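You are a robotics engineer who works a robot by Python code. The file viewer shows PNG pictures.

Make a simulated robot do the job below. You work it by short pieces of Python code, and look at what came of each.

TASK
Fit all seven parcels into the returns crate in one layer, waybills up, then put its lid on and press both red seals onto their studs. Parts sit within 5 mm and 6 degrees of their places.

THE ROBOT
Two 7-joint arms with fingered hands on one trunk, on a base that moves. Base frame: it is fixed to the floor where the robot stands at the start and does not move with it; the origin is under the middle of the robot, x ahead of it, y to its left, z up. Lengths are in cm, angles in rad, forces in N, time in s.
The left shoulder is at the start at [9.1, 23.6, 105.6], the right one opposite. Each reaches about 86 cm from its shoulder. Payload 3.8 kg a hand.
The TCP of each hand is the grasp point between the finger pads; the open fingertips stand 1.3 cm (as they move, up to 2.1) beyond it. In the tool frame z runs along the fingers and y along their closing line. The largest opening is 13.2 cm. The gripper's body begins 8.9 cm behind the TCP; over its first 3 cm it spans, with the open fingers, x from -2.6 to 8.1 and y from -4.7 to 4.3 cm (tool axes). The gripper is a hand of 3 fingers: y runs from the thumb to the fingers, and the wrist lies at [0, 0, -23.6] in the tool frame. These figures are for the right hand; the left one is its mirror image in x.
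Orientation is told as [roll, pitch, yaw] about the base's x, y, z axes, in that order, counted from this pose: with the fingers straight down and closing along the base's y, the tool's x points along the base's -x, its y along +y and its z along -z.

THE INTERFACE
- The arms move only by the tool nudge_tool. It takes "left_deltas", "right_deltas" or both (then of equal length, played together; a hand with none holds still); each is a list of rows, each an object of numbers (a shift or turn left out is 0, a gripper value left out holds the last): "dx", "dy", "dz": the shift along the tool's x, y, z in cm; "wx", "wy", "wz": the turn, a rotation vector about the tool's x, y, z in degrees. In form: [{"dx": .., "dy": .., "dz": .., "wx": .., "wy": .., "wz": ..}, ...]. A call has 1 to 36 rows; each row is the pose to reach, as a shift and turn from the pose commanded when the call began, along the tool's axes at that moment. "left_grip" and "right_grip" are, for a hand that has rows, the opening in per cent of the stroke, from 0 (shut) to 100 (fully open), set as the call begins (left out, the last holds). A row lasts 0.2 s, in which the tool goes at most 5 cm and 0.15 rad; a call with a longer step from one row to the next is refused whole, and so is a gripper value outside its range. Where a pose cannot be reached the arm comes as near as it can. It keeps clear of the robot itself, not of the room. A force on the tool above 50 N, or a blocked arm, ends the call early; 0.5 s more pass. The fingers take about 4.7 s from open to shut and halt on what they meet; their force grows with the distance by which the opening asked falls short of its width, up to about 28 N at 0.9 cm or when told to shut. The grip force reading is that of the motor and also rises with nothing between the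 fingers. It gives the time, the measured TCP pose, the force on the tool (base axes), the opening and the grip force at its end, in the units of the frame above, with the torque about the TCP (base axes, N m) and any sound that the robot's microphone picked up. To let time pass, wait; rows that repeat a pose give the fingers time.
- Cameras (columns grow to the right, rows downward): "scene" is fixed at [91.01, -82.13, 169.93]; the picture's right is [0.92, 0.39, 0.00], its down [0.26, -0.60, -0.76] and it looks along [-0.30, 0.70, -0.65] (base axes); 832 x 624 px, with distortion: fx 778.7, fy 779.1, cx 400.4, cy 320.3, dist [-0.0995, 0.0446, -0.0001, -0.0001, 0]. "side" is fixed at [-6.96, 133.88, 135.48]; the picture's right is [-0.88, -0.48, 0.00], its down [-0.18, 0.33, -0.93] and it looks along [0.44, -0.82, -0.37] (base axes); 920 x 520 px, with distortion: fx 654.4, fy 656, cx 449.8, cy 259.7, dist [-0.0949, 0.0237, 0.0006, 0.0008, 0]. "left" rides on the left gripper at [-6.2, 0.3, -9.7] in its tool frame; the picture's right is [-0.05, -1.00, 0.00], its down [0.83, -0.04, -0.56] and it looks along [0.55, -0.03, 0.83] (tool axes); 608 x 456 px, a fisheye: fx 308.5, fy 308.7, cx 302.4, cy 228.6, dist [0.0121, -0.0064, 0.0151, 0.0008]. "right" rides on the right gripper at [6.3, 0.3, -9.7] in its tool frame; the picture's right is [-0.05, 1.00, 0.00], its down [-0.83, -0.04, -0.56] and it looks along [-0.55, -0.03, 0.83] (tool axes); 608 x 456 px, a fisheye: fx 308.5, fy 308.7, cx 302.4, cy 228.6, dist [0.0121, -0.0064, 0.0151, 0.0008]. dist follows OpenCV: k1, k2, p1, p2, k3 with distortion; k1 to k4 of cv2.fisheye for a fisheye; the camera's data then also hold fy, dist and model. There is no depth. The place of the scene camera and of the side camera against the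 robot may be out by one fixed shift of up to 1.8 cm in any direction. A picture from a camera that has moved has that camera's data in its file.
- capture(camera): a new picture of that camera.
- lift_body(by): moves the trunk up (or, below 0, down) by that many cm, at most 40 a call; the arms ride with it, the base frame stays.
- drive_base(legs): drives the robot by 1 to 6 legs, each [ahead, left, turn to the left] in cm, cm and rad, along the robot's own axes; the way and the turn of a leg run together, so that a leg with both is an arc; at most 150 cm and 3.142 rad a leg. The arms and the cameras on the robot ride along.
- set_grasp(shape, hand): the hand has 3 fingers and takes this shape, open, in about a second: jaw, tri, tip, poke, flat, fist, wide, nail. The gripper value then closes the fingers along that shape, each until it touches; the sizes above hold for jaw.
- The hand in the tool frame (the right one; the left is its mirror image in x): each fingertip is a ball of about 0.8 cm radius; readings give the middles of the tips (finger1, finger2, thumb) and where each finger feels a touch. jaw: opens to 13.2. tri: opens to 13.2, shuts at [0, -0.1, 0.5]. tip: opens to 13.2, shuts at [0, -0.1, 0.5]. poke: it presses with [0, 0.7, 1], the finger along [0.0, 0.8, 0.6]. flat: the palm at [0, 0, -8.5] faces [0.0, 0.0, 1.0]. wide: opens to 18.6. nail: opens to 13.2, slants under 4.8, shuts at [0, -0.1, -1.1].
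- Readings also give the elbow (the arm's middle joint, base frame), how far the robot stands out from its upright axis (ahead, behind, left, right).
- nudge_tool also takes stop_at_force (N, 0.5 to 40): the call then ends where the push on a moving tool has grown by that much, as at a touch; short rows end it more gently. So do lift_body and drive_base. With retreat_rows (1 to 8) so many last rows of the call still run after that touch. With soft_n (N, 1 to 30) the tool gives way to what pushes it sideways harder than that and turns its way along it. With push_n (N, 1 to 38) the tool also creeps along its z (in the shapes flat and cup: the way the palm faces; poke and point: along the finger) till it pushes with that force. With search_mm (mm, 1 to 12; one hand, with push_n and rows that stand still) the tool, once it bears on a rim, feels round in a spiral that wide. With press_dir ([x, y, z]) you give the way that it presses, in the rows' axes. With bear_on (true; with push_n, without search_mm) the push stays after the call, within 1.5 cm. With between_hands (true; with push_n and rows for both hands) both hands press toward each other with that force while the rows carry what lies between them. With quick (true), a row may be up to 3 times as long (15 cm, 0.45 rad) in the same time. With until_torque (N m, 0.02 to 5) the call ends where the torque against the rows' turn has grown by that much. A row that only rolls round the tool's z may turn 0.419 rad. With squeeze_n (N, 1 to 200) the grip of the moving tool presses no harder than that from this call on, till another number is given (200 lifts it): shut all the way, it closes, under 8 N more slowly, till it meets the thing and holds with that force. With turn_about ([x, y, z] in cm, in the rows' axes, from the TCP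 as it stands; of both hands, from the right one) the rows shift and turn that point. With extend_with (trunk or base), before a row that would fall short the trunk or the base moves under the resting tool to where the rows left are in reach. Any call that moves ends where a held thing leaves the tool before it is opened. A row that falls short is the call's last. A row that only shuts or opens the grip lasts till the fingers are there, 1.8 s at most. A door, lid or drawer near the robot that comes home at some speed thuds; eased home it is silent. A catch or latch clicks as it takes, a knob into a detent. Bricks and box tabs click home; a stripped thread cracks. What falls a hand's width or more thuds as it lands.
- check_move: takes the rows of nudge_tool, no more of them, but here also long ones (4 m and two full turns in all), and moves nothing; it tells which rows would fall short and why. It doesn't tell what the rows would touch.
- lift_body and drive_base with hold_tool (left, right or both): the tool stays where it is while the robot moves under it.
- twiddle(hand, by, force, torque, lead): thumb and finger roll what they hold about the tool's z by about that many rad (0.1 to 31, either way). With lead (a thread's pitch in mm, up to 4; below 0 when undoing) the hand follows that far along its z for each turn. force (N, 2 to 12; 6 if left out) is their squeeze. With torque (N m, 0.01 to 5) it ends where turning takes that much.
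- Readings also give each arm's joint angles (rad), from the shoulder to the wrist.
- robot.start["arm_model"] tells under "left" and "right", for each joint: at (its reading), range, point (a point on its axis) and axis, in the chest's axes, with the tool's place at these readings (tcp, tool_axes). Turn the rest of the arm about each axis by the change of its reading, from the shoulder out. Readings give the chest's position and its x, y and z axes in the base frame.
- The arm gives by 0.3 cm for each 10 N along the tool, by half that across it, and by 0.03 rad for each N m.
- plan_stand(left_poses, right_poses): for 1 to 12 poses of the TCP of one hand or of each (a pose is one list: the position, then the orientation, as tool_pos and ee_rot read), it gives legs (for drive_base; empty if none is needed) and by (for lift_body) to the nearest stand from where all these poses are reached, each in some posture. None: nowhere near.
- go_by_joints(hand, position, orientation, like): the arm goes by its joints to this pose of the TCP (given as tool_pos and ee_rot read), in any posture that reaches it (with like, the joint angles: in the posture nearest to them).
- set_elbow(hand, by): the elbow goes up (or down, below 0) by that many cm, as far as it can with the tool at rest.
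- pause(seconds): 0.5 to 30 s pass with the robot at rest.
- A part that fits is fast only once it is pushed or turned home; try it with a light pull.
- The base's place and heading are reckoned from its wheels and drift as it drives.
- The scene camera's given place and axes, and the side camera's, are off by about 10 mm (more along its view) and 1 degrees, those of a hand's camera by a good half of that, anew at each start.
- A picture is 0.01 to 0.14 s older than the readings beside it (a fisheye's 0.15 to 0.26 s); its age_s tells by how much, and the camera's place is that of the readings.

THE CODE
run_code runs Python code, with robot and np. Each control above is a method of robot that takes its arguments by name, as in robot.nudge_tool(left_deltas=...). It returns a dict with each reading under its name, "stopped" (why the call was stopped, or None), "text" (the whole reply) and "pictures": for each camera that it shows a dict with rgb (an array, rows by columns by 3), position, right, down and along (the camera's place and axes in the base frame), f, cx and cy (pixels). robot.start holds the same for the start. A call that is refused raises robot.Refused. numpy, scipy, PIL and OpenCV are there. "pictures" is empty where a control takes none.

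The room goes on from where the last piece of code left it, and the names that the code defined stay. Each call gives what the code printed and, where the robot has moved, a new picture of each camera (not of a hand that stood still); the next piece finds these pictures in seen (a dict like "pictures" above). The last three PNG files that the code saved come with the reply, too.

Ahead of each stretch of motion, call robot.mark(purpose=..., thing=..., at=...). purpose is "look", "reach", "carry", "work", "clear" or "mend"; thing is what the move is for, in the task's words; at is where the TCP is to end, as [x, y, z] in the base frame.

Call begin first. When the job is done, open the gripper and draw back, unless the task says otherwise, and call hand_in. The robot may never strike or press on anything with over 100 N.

Request:
begin()

```text
The code runs in /workdir/runs/start0.
time_s: 0.0
left_tool_pos: [48.08, 34.08, 100.13]
left_ee_rot: [0.0, 0.002, 0.001]
left_ft_force: [0.9, -0.1, -0.4]
left_wrist_torque: [-0.01, 0.01, 0.0]
left_finger_gap: 13.19
left_finger_force: 0.0
left_shape: jaw
left_fingertips: [[-1.15, 7.38, 0.51], [1.2, 7.33, 0.53], [-0.06, -7.51, 0.41]]
left_joint angles: [1.71, 1.491, -0.654, 1.754, -1.36, 2.011, -0.812]
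left_elbow: [26.86, 50.38, 110.57]
right_tool_pos: [36.27, -8.67, 106.32]
right_ee_rot: [0.001, -0.001, -0.003]
right_ft_force: [0.2, 0.2, -0.3]
right_wrist_torque: [0.03, -0.01, 0.03]
right_finger_gap: 13.18
right_finger_force: 0.0
right_shape: jaw
right_fingertips: [[1.24, 7.42, 0.5], [-1.25, 7.41, 0.49], [0.01, -7.51, 0.39]]
right_joint angles: [2.251, 0.986, -0.869, 1.998, 2.119, -1.95, 0.126]
right_elbow: [37.18, -35.61, 117.64]
trunk travel left (down, up): [-35.7, 12.4]
robot x, y, heading: [0.13, 0.14, -0.004]
stands out: [56.8, 28.0, 57.5, 42.8]
chest position: [4.49, -0.05, 105.57]
chest axes: [[0.8791, 0.0, -0.4767], [0.0, 1.0, 0.0], [0.4767, 0.0, 0.8791]]
at 0 s; pictures: scene, right, left, side
```

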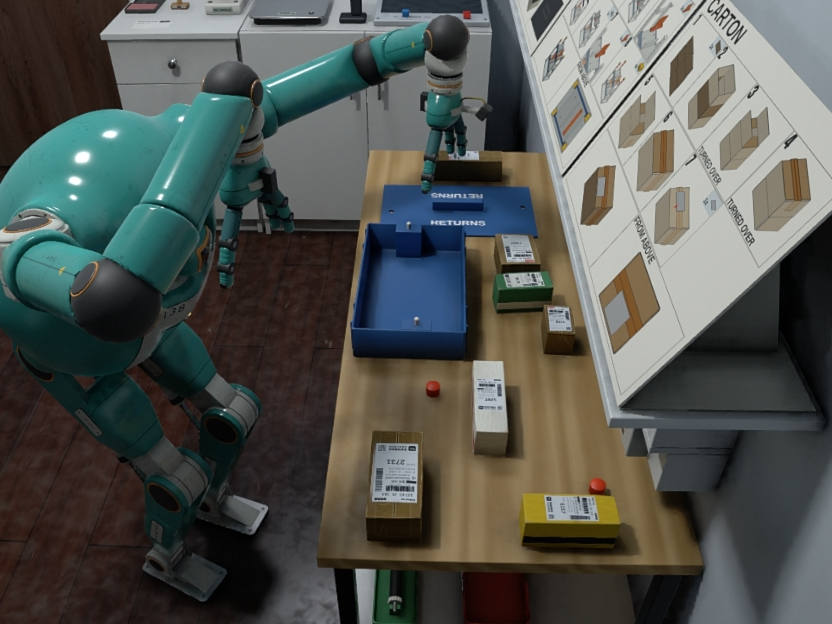

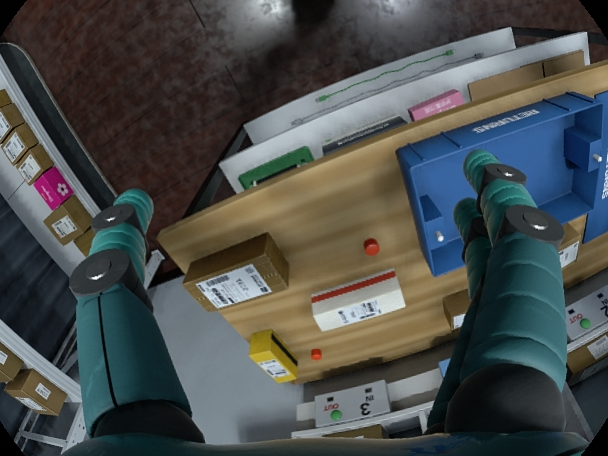

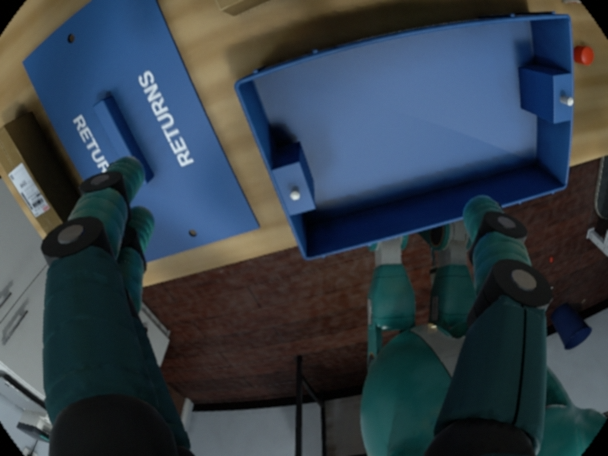

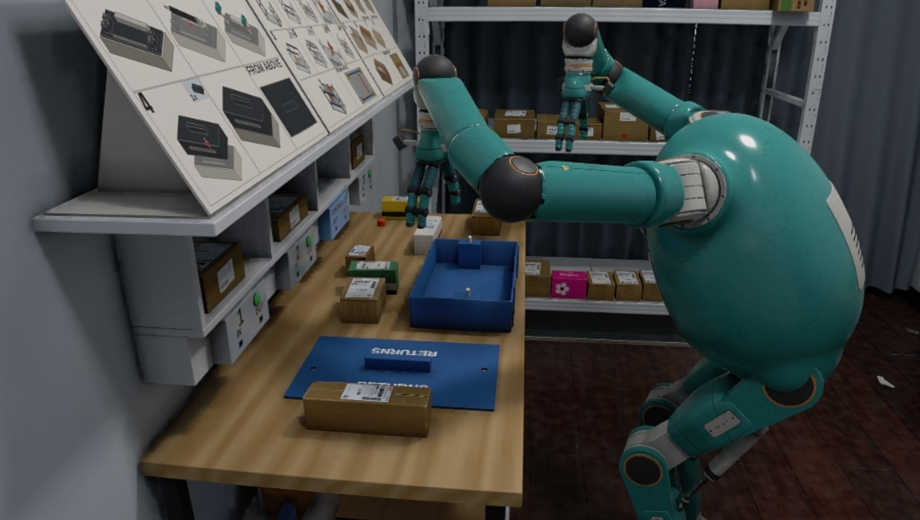

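```python
import cv2, os, json
from PIL import Image
print(os.getcwd())
S=robot.start
print({k:v for k,v in S.items() if k not in('pictures','text')})
for k,p in S['pictures'].items():
    print(k,{a:b for a,b in p.items() if a!='rgb'}, p['rgb'].shape)
    Image.fromarray(p['rgb']).save(f'start_{k}.png')
```

```text
/workdir/runs/start0
{'stopped': None, 'time_s': 0.0, 'left_tool_pos': [48.08, 34.08, 100.13], 'left_ee_rot': [0.0, 0.002, 0.001], 'left_ft_force': [0.9, -0.1, -0.4], 'left_wrist_torque': [-0.01, 0.01, 0.0], 'left_finger_gap': 13.19, 'left_finger_force': 0.0, 'left_shape': 'jaw', 'left_fingertips': [[-1.15, 7.38, 0.51], [1.2, 7.33, 0.53], [-0.06, -7.51, 0.41]], 'left_joint angles': [1.71, 1.491, -0.654, 1.754, -1.36, 2.011, -0.812], 'left_elbow': [26.86, 50.38, 110.57], 'right_tool_pos': [36.27, -8.67, 106.32], 'right_ee_rot': [0.001, -0.001, -0.003], 'right_ft_force': [0.2, 0.2, -0.3], 'right_wrist_torque': [0.03, -0.01, 0.03], 'right_finger_gap': 13.18, 'right_finger_force': 0.0, 'right_shape': 'jaw', 'right_fingertips': [[1.24, 7.42, 0.5], [-1.25, 7.41, 0.49], [0.01, -7.51, 0.39]], 'right_joint angles': [2.251, 0.986, -0.869, 1.998, 2.119, -1.95, 0.126], 'right_elbow': [37.18, -35.61, 117.64], 'trunk travel left (down, up)': [-35.7, 12.4], 'robot x, y, heading': [0.13, 0.14, -0.004], 'stands out': [56.8, 28.0, 57.5, 42.8], 'chest position': [4.49, -0.05, 105.57], 'chest axes': [[0.8791, 0.0, -0.4767], [0.0, 1.0, 0.0], [0.4767, 0.0, 0.8791]], 'arm_model': {'left': {'at': [1.71042, 1.49034, -0.6545, 1.75423, -1.35891, 2.00992, -0.81175], 'range': [[-1.15192, 2.96706], [-0.40143, 2.56563], [-2.56563, 2.56563], [0.03491, 2.51327], [-2.86234, 2.86234], [-2.00713, 2.00713], [-3.00197, 3.00197]], 'point': [[2.0, 17.39, 0.0], [4.02, 23.6, 2.22], [7.58, 32.04, 5.35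], [17.21, 50.32, 14.9], [22.09, 46.67, 22.8], [29.67, 34.07, 36.7], [32.29, 34.07, 31.86]], 'axis': [[0.0, -0.9553, -0.2955], [-0.1391, -0.2926, 0.9461], [-0.3677, -0.8718, -0.3237], [0.8141, -0.1335, -0.5651], [-0.3749, 0.6224, -0.6871], [0.6048, 0.7259, 0.3276], [-0.4766, 0.0004, 0.8791]], 'slides': [False, False, False, False, False, False, False], 'tcp': [40.94, 34.06, 15.92], 'tool_axes': [[-0.8791, -0.0005, -0.4766], [-0.0003, 1.0, -0.0006], [0.4766, -0.0004, -0.8791]]}, 'right': {'at': [2.25078, 0.98576, -0.86848, 1.99893, 2.11831, -1.94988, 0.12497], 'range': [[-1.15192, 2.96706], [-0.40143, 2.56563], [-2.56563, 2.56563], [0.03491, 2.51327], [-2.86234, 2.86234], [-2.00713, 2.00713], [-3.00197, 3.00197]], 'point': [[2.0, -17.39, 0.0], [3.59, -23.31, 3.17], [9.41, -27.77, 9.48], [22.9, -35.8, 25.96], [21.84, -27.28, 31.03], [16.23, -8.63, 36.51], [18.85, -8.63, 31.68]], 'axis': [[0.0, -0.9553, 0.2955], [0.6288, -0.2298, -0.7428], [0.6018, -0.4612, 0.6521], [-0.7981, -0.3782, 0.4691], [-0.2774, 0.9217, 0.2711], [0.8722, 0.1232, 0.4734], [0.477, 0.0007, -0.8789]], 'slides': [False, False, False, False, False, False, False], 'tcp': [27.5, -8.61, 15.74], 'tool_axes': [[-0.8789, 0.0015, -0.477], [0.001, 1.0, 0.0013], [0.477, 0.0007, -0.8789]]}}}
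scene {'position': array([ 91.01, -82.13, 169.93]), 'right': array([0.9196, 0.3929, 0.    ]), 'down': array([ 0.2558, -0.5986, -0.7591]), 'along': array([-0.2983,  0.6981, -0.651 ]), 'f': 778.7, 'cx': 400.4, 'cy': 320.3, 'fy': 779.1, 'dist': array([-0.0995,  0.0446, -0.0001, -0.0001,  0.    ]), 'model': 'radial', 'age_s': 0.109} (624, 832, 3)
right {'position': array([ 29.89,  -8.3 , 115.96]), 'right': array([5.280e-02, 9.986e-01, 5.000e-04]), 'down': array([ 0.83  , -0.0442,  0.556 ]), 'along': array([ 0.5552, -0.029 , -0.8312]), 'f': 308.5, 'cx': 302.4, 'cy': 228.6, 'fy': 308.7, 'dist': array([ 0.0121, -0.0064,  0.0151,  0.0008]), 'model': 'fisheye', 'age_s': 0.192} (456, 608, 3)
left {'position': array([ 54.28,  34.45, 109.75]), 'right': array([ 5.190e-02, -9.986e-01,  9.000e-04]), 'down': array([-0.8308, -0.0427,  0.555 ]), 'along': array([-0.5542, -0.0295, -0.8319]), 'f': 308.5, 'cx': 302.4, 'cy': 228.6, 'fy': 308.7, 'dist': array([ 0.0121, -0.0064,  0.0151,  0.0008]), 'model': 'fisheye', 'age_s': 0.156} (456, 608, 3)
side {'position': array([ -6.96, 133.88, 135.48]), 'right': array([-0.8799, -0.4751,  0.    ]), 'down': array([-0.1779,  0.3295, -0.9272]), 'along': array([ 0.4405, -0.8159, -0.3745]), 'f': 654.4, 'cx': 449.8, 'cy': 259.7, 'fy': 656.0, 'dist': array([-0.0949,  0.0237,  0.0006,  0.0008,  0.    ]), 'model': 'radial', 'age_s': 0.111} (520, 920, 3)
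at 0 s; pictures: start_right.png, start_left.png, start_side.png
```

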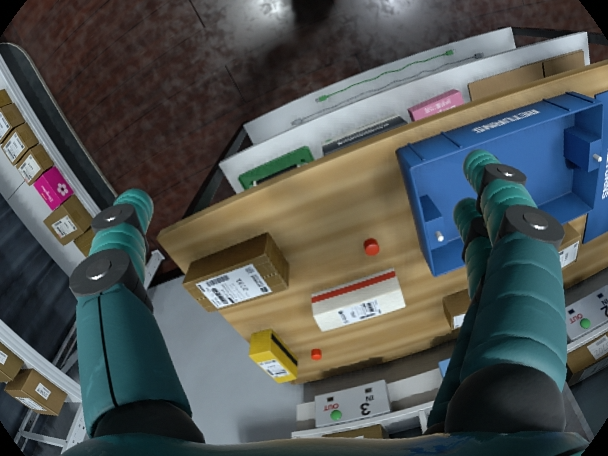

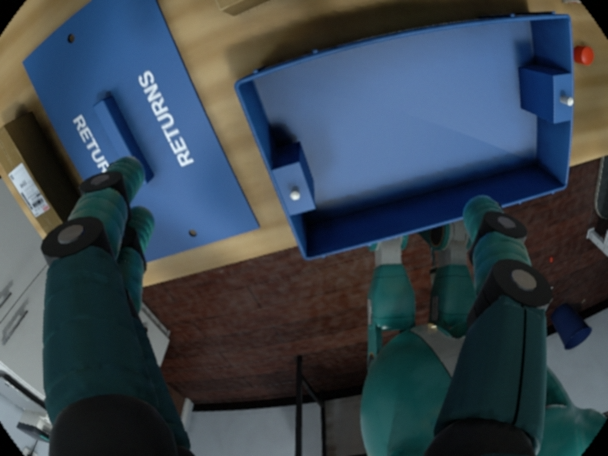

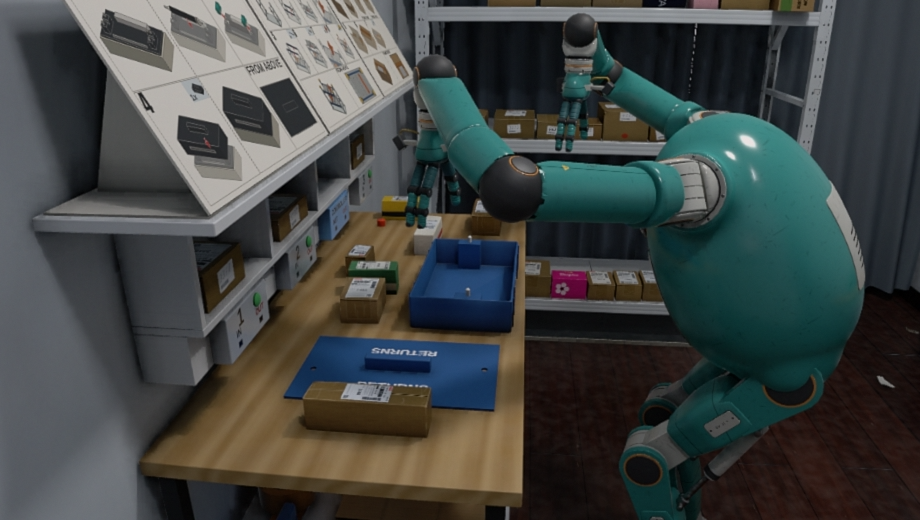

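```python
def K(p): return np.array([[p['f'],0,p['cx']],[0,p['fy'],p['cy']],[0,0,1.]])
def Rm(p): return np.array([p['right'],p['down'],p['along']],float)
def ray(p,uv):
    uv=np.array(uv,float).reshape(-1,1,2)
    if p['model']=='fisheye':
        xd=(uv[:,0,0]-p['cx'])/p['f']; yd=(uv[:,0,1]-p['cy'])/p['fy']
        td=np.hypot(xd,yd); th=td.copy(); k=p['dist']
        for _ in range(20):
            f=th*(1+k[0]*th**2+k[1]*th**4+k[2]*th**6+k[3]*th**8)-td
            th-=f/(1+3*k[0]*th**2+5*k[1]*th**4+7*k[2]*th**6+9*k[3]*th**8)
        s=np.sin(th)/np.maximum(td,1e-9)
        d=np.c_[xd*s,yd*s,np.cos(th)]
    else:
        n=cv2.undistortPointsIter(uv,K(p),np.array(p['dist'],float),None,None,(3,50,1e-9)).reshape(-1,2)
        d=np.c_[n,np.ones(len(n))]
    d=d@Rm(p); return d/np.linalg.norm(d,axis=1,keepdims=True)
def proj(p,X):
    X=np.array(X,float).reshape(-1,3); c=(X-p['position'])@Rm(p).T
    k=p['dist']
    if p['model']=='fisheye':
        r=np.hypot(c[:,0],c[:,1]); th=np.arctan2(r,c[:,2]); td=th*(1+k[0]*th**2+k[1]*th**4+k[2]*th**6+k[3]*th**8)
        s=td/np.maximum(r,1e-9); return np.c_[p['f']*c[:,0]*s+p['cx'],p['fy']*c[:,1]*s+p['cy']]
    x=c[:,0]/c[:,2]; y=c[:,1]/c[:,2]; r2=x*x+y*y; q=1+k[0]*r2+k[1]*r2**2+k[4]*r2**3
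    xd=x*q+2*k[2]*x*y+k[3]*(r2+2*x*x); yd=y*q+k[2]*(r2+2*y*y)+2*k[3]*x*y
    return np.c_[p['f']*xd+p['cx'],p['fy']*yd+p['cy']]
def onz(p,uv,z):
    d=ray(p,uv); t=(z-p['position'][2])/d[:,2]; return p['position']+d*t[:,None]
def tri(obs):
    A=np.zeros((3,3)); b=np.zeros(3)
    for p,uv in obs:
        d=ray(p,uv)[0]; M=np.eye(3)-np.outer(d,d); A+=M; b+=M@p['position']
    X=np.linalg.solve(A,b)
    return X,[np.round(proj(p,X)[0]-uv,1) for p,uv in obs]
def crop(p,box,s,name,grid=20,gain=1.0,pts=None,lines=None):
    x0,y0,x1,y1=box
    im=p['rgb'][y0:y1,x0:x1].astype(np.float32)
    if gain!=1: im=255*(im/255)**(1/gain)
    im=cv2.resize(np.clip(im,0,255).astype(np.uint8),None,fx=s,fy=s,interpolation=cv2.INTER_CUBIC)
    im=np.ascontiguousarray(im)
    T=lambda u,v:(int(round((u-x0+.5)*s-.5)),int(round((v-y0+.5)*s-.5)))
    if grid:
        for u in range((x0+grid-1)//grid*grid,x1,grid):
            a=T(u,y0)[0]; cv2.line(im,(a,0),(a,8),(255,255,0),1); cv2.putText(im,str(u),(a-12,20),0,0.4,(255,255,0),1)
            for v in range((y0+grid-1)//grid*grid,y1,grid): cv2.circle(im,T(u,v),1,(255,0,255),-1)
        for v in range((y0+grid-1)//grid*grid,y1,grid):
            a=T(x0,v)[1]; cv2.line(im,(0,a),(8,a),(255,255,0),1); cv2.putText(im,str(v),(10,a+4),0,0.4,(255,255,0),1)
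    if pts is not None:
        for u,v in pts: cv2.drawMarker(im,T(u,v),(0,255,0),cv2.MARKER_CROSS,8,1)
    if lines is not None:
        for L in lines:
            q=np.array([T(u,v) for u,v in L],np.int32); cv2.polylines(im,[q],False,(0,255,0),1,cv2.LINE_AA)
    Image.fromarray(im).save(name)
P0=S['pictures']
crop(P0['scene'],(330,140,600,380),4,'a.png',gain=1.3)
crop(P0['scene'],(310,340,710,590),3,'b.png',gain=1.3)
crop(P0['side'],(270,180,540,450),4,'c.png',gain=1.4)
```

```text
at 0 s; pictures: a.png, b.png, c.png
```

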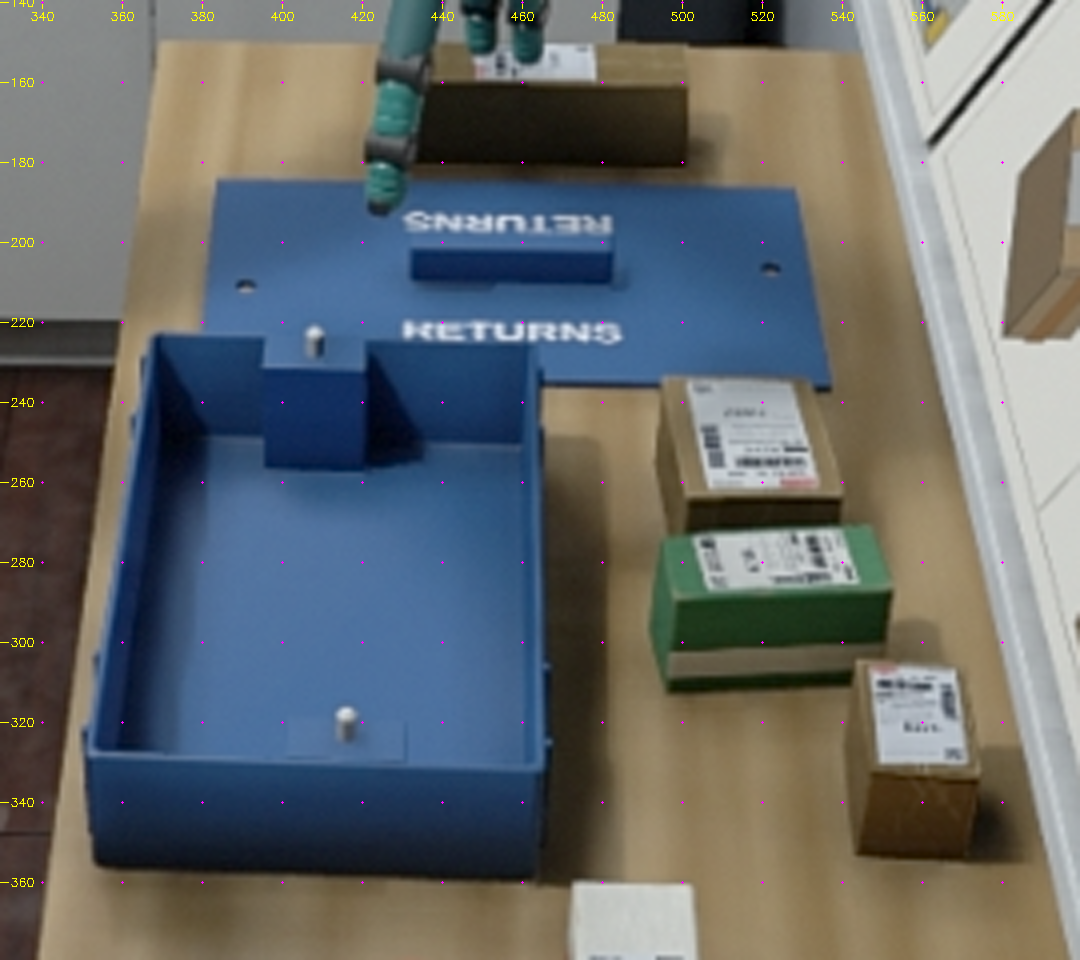

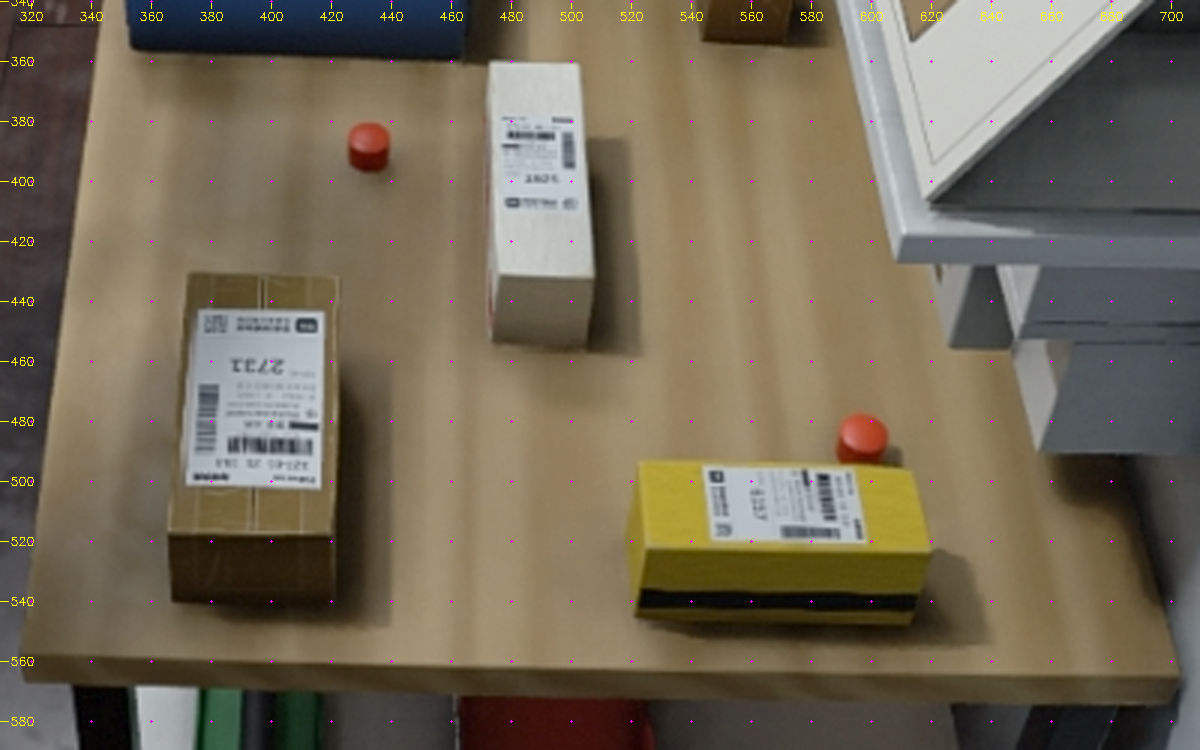

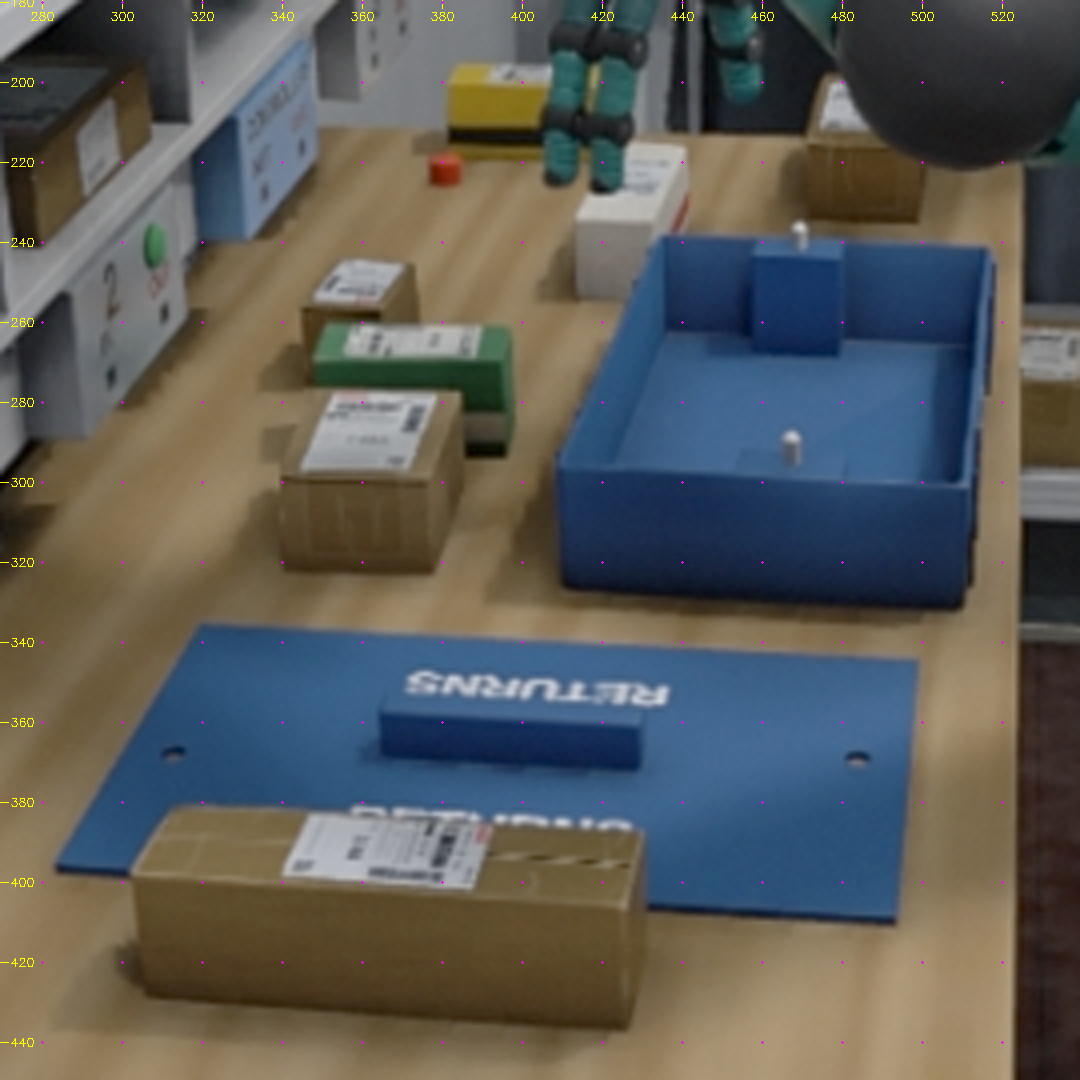

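```python
crop(P0['scene'],(510,0,730,190),5,'a.png',grid=0)
crop(P0['left'],(0,0,608,300),2,'b.png',gain=1.3)
crop(P0['right'],(150,60,608,400),3,'c.png',gain=1.2)
```

```text
at 0 s; pictures: a.png, b.png, c.png
```

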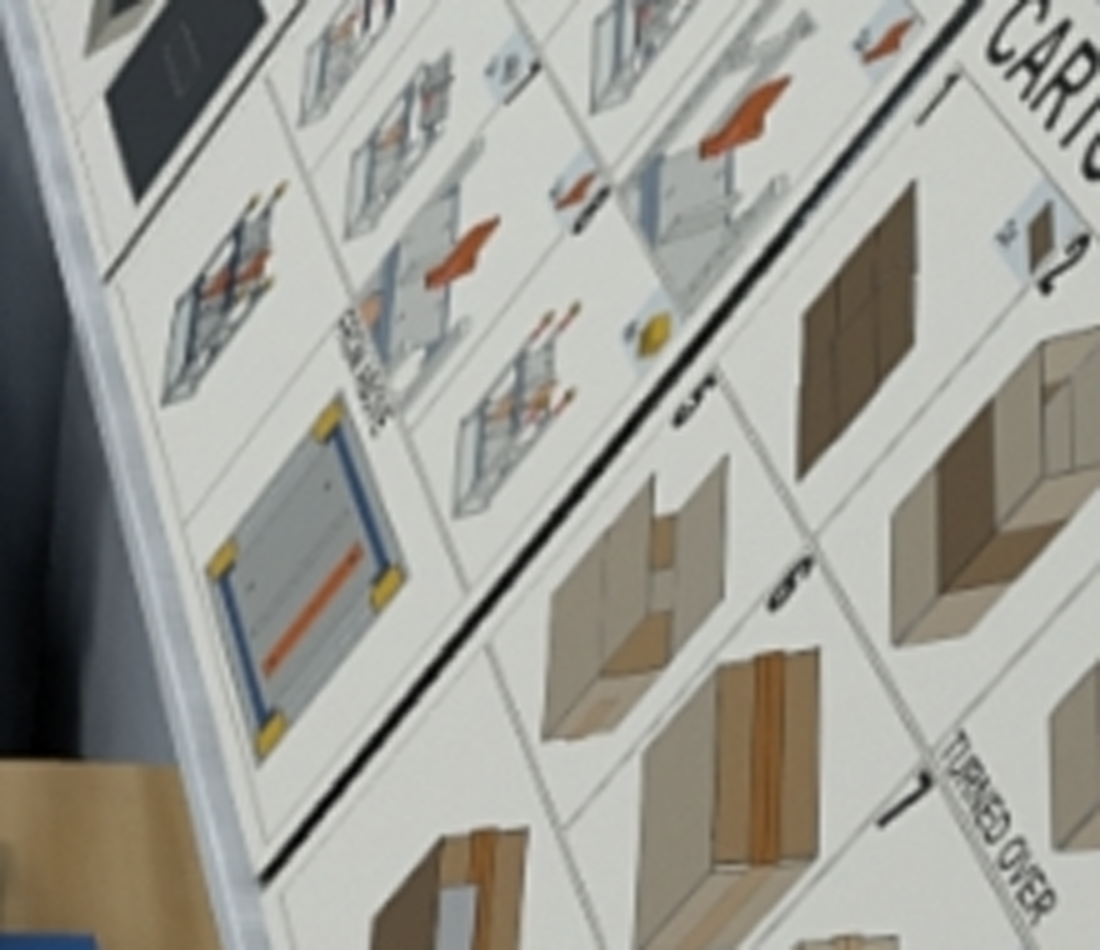

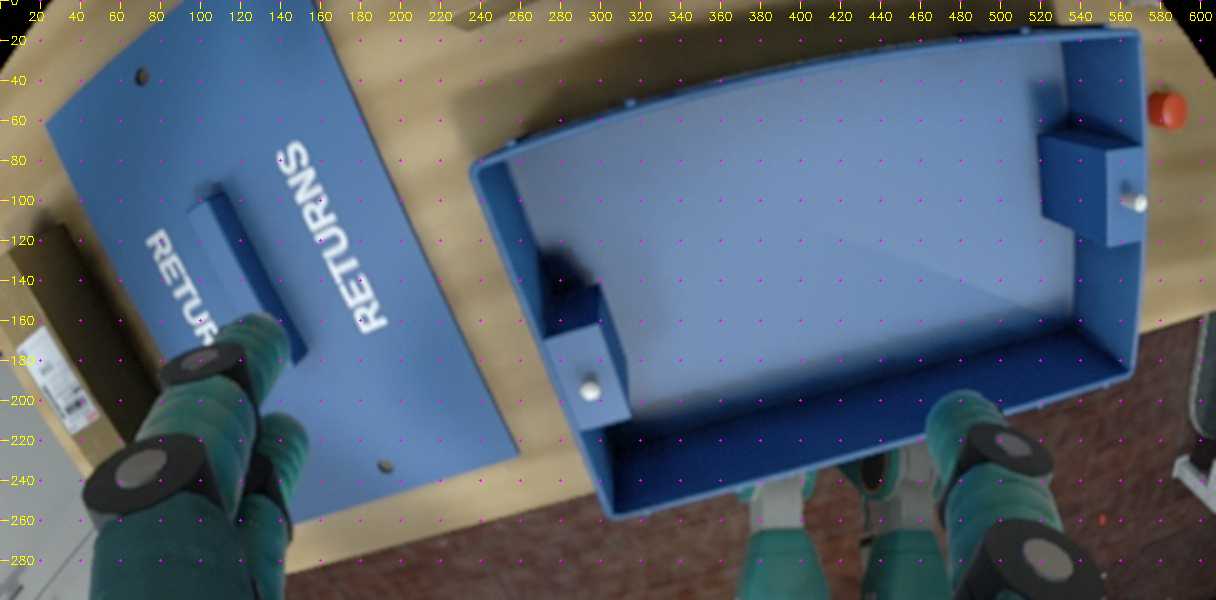

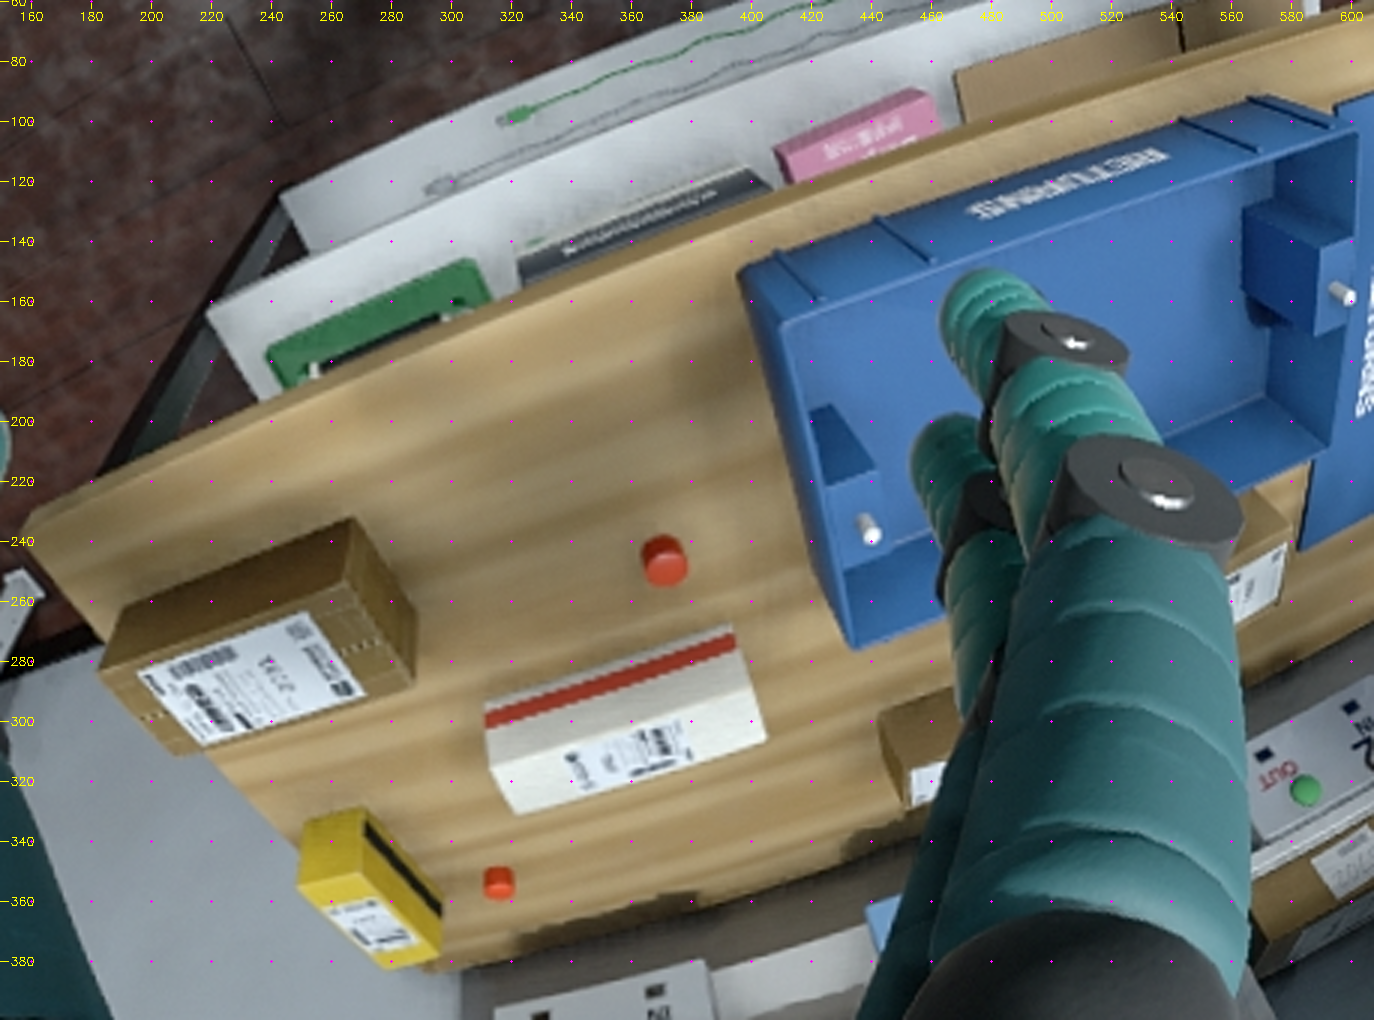

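```python
def C(x0,y0,s): return lambda X,Y:(x0+(X+.5)/s-.5,y0+(Y+.5)/s-.5)
sa=C(330,140,4); sb=C(310,340,3); sd=C(270,180,4); lf=C(0,0,2); rt=C(150,60,3)
OBS={
'cFL':dict(scene=sa(153,336),side=sd(970,484),left=lf(612,520),right=rt(1358,130)),
'cFR':dict(scene=sa(537,343),side=sd(558,464),left=lf(470,167),right=rt(1332,448)),
'cNL':dict(scene=sa(88,753),side=sd(990,249),left=lf(1135,375),right=rt(781,324)),
'cNR':dict(scene=sa(543,768),side=sd(661,237),left=lf(1139,30),right=rt(853,651)),
'sF':dict(scene=sa(315,332),side=sd(792,437),left=lf(590,392),right=rt(1349,297)),
'sN':dict(scene=sa(346,713),side=sd(799,228),left=lf(1139,203),right=rt(872,536)),
'lFL':dict(scene=sa(218,180),side=sd(896,918)),
'lFR':dict(scene=sa(794,188),side=sd(55,867),left=lf(46,125)),
'lNR':dict(scene=sa(831,386),side=sd(200,624),right=rt(1300,551)),
'lNL':dict(side=sd(918,660),left=lf(519,453),right=rt(1336,104)),
'hL':dict(scene=sa(246,286),side=sd(857,758),left=lf(385,466)),
'hR':dict(scene=sa(770,269),side=sd(173,753),left=lf(142,76)),
'seal1':dict(scene=sb(369,147),left=lf(1166,110),right=rt(664,561)),
'seal2':dict(scene=sb(861,441),side=sd(446,170),right=rt(499,883)),
'tNL':dict(scene=sb(21,655),side=sd(1023,137),right=rt(25,525)),
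'w1':dict(scene=sb(489,62),right=rt(749,685),side=sd(648,222)),
'w2':dict(scene=sb(579,63),right=rt(767,740),side=sd(576,220)),
'w3':dict(scene=sb(594,277),right=rt(515,815)),
'w4':dict(scene=sb(495,276),right=rt(491,766),side=sd(687,146)),
'y1':dict(scene=sb(640,461),right=rt(364,866)),
'y2':dict(scene=sb(909,466),right=rt(441,951),side=sd(448,84)),
'y3':dict(scene=sb(932,550),right=rt(385,969),side=sd(457,64)),
'y4':dict(scene=sb(646,547),right=rt(300,886)),
'b1':dict(scene=sb(188,272),right=rt(346,582)),
'b2':dict(scene=sb(339,277),right=rt(415,683),side=sd(808,139)),
'b3':dict(scene=sb(335,534),right=rt(176,757)),
'b4':dict(scene=sb(168,532),right=rt(100,673)),
}
for k,o in OBS.items():
    X,e=tri([(P0[c],np.array(uv)) for c,uv in o.items()]); print(k,X.round(1),e)
```

```text
cFL [33.7 33.5 84.1] [array([-4.3,  1.8]), array([ 3.2, -0.5]), array([-5. , -3.6]), array([1.6, 7.4])]
cFR [51.3 40.6 83.8] [array([-4.1,  2.7]), array([3. , 1.2]), array([-9.1, -2.6]), array([0.2, 6.3])]
cNL [44.9  4.  84.2] [array([-2.9,  3. ]), array([ 3.9, -1.9]), array([-7.6, -2.2]), array([ 3.3, 11.6])]
cNR [62.6 10.7 83.9] [array([-2.5,  3.7]), array([ 3.1, -1.4]), array([-9.4, -3.1]), array([2.3, 6.8])]
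sF [41.8 35.2 85.2] [array([-3.9,  2.7]), array([4. , 0.1]), array([-7.9, -3.5]), array([1.3, 7.8])]
sN [54.4  9.4 85.3] [array([-2.3,  3.2]), array([ 3.5, -0.8]), array([-7.6, -3. ]), array([2.9, 8.6])]
lFL [26.6 58.5 78.1] [array([-1.2,  0. ]), array([-1.8, -0. ])]
lFR [56.8 70.5 77.7] [array([-2.8,  1.7]), array([0.4, 0.3]), array([-4.8, -3.4])]
lNR [64.1 52.5 77.4] [array([-2.7,  1.9]), array([0.5, 2.8]), array([1.6, 4.4])]
lNL [33.  39.  77.5] [array([6. , 1.1]), array([-2.1, -1. ]), array([-0.1,  5.6])]
hL [32.6 48.1 78.2] [array([-2.5,  1.3]), array([ 1.6, -2.5]), array([-5.1, -4.5])]
hR [58.1 61.6 77.8] [array([-2.4,  1.8]), array([0.8, 0. ]), array([-5. , -3.3])]
seal1 [60.3  1.3 78.5] [array([-4.7,  2.8]), array([-4.3,  1. ]), array([2.1, 7.1])]
seal2 [90.1 -7.5 77.7] [array([-0.7,  5.6]), array([2.2, 0.1]), array([4.3, 2.7])]
tNL [ 57.4 -33.2  77.3] [array([-2.5,  1.6]), array([4.2, 1.8]), array([4.5, 8.4])]
w1 [66.   6.4 82.2] [array([-0. ,  4.4]), array([4.9, 5.2]), array([3.1, 1.3])]
w2 [70.3  8.1 82.2] [array([-1.1,  4.4]), array([4.2, 3.9]), array([1.7, 0.7])]
w3 [75.3 -6.6 82.5] [array([-4.2,  4.7]), array([3.9, 3.3])]
w4 [71.2 -7.8 82.1] [array([-0.1,  4.3]), array([4.6, 4.3]), array([2.9, 0.7])]
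y1 [ 80.5 -16.3  82.4] [array([-4.8,  4.7]), array([3.6, 3.1])]
y2 [ 92.6 -11.8  82.3] [array([-0.7,  6.3]), array([4.7, 3.3]), array([2.5, 0.3])]
y3 [ 94.6 -16.1  82.5] [array([0.1, 6.5]), array([4.9, 2.4]), array([ 2.7, -0.2])]
y4 [ 82.1 -20.9  82.8] [array([-4.4,  4.1]), array([3. , 2.6])]
b1 [ 56.7 -14.2  82.8] [array([-5.2,  3.3]), array([4.9, 4.3])]
b2 [ 64.1 -11.4  82.6] [array([-1.5,  4.6]), array([5.8, 6.3]), array([3.2, 0.9])]
b3 [ 69.  -25.7  82.8] [array([-6.2,  3.9]), array([4.3, 3.7])]
b4 [ 62.2 -28.3  82.9] [array([-5.6,  2.6]), array([3.9, 3.3])]
at 0 s; pictures: none, as the robot has not moved
```

```python
from scipy.spatial.transform import Rotation as Rot
from scipy.optimize import least_squares
R0=np.diag([-1.,1,-1])
def Rtool(rpy): return Rot.from_euler('xyz',rpy).as_matrix()@R0
def rpy_of(R): return Rot.from_matrix(R@R0.T).as_euler('xyz')
def corr(p,d):
    R=Rm(p); q=dict(p); q['position']=np.array(p['position'],float)+R.T@d[:3]
    R2=Rot.from_rotvec(d[3:]).as_matrix()@R
    q['right'],q['down'],q['along']=R2; return q
def tips(r,h): return np.array(r[h+'_tool_pos'])+np.array(r[h+'_fingertips'])@Rtool(r[h+'_ee_rot']).T
for c in P0:
    for h in('left','right'): print(c,h,proj(P0[c],tips(S,h)).round(1).tolist())
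def mont(items,name):
    ims=[]
    for it in items:
        crop(*it[:3],'_t.png',**(it[3] if len(it)>3 else {})); ims.append(np.array(Image.open('_t.png')))
    os.remove('_t.png')
    H=max(i.shape[0] for i in ims); Image.fromarray(np.hstack([np.pad(i,((0,H-i.shape[0]),(0,0),(0,0))) for i in ims])).save(name)
o=lambda c,h:dict(pts=proj(P0[c],tips(S,h)),gain=1.4,grid=10)
mont([(P0['scene'],(210,200,310,300),6,o('scene','right')),(P0['scene'],(400,110,500,210),6,o('scene','left'))],'a.png')
mont([(P0['side'],(520,80,620,180),6,o('side','right')),(P0['side'],(390,150,490,250),6,o('side','left'))],'b.png')
```

```text
scene left [[454.7, 152.4], [442.8, 150.2], [419.4, 188.9]]
scene right [[267.6, 225.3], [282.1, 228.9], [218.4, 283.8]]
right left [[670.0, 263.1], [678.5, 249.5], [618.6, 269.1]]
right right [[482.1, 187.8], [468.7, 237.9], [129.9, 229.4]]
left left [[122.8, 186.1], [136.3, 233.7], [476.4, 225.5]]
left right [[656.7, 385.4], [674.7, 370.6], [715.3, 353.7]]
side left [[418.0, 218.2], [429.9, 220.2], [462.8, 196.9]]
side right [[576.4, 145.5], [565.4, 144.2], [591.5, 132.9]]
at 0 s; pictures: a.png, b.png
```

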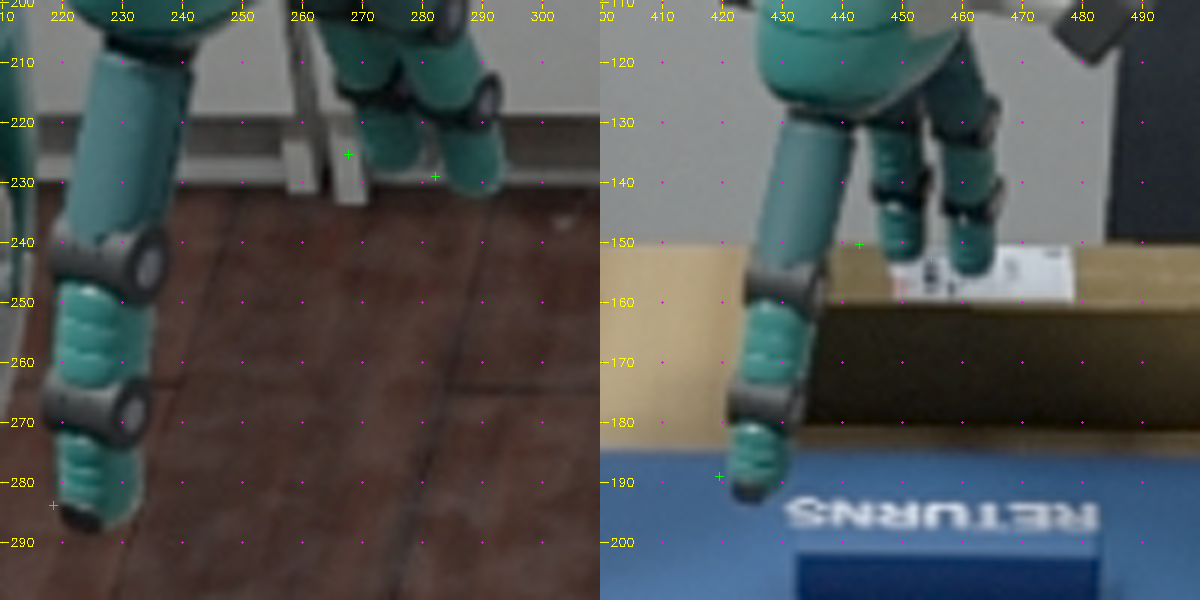

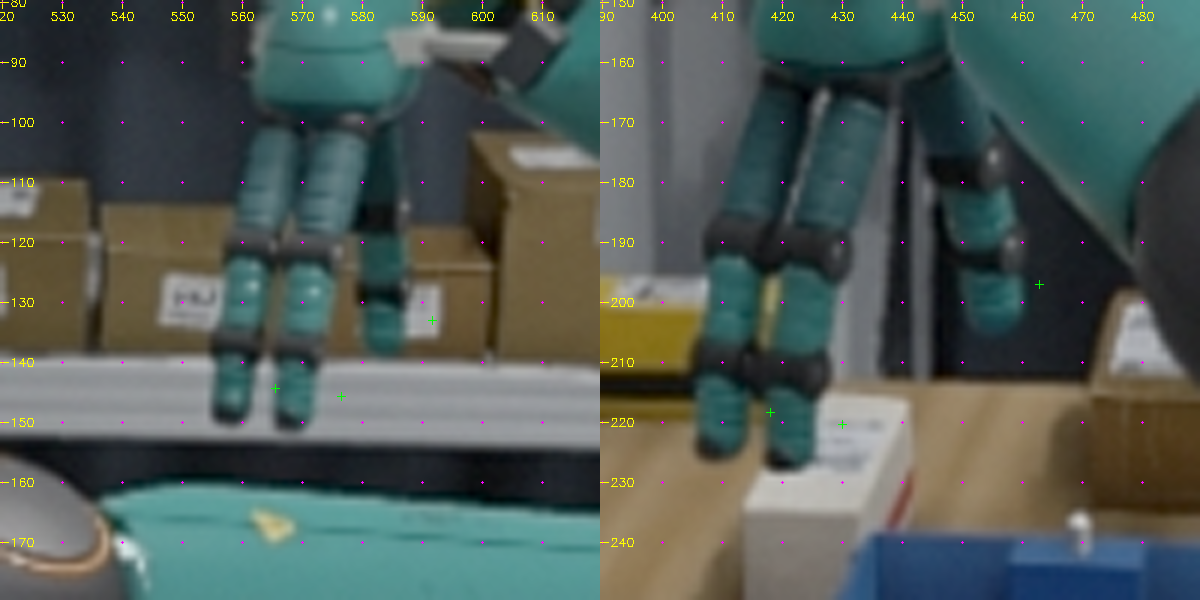

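```python
def circ(p,X,r,n=60):
    d=X-p['position']; D=np.linalg.norm(d); d=d/D
    a=np.cross(d,[0.3,0.2,1]); a/=np.linalg.norm(a); b=np.cross(d,a); t=np.linspace(0,2*np.pi,n)
    rr=r/np.sqrt(1-(r/D)**2)
    return proj(p,X+rr*(np.outer(np.cos(t),a)+np.outer(np.sin(t),b)))
o=lambda c:dict(pts=proj(P0[c],tips(S,c)),lines=[circ(P0[c],X,.8) for X in tips(S,c)],gain=1.5,grid=10)
mont([(P0['right'],(90,150,180,270),6,o('right')),(P0['right'],(430,135,530,265),6,o('right'))],'a.png')
mont([(P0['left'],(80,140,180,270),6,o('left')),(P0['left'],(430,150,530,270),6,o('left'))],'b.png')
```

```text
at 0 s; pictures: a.png, b.png
```

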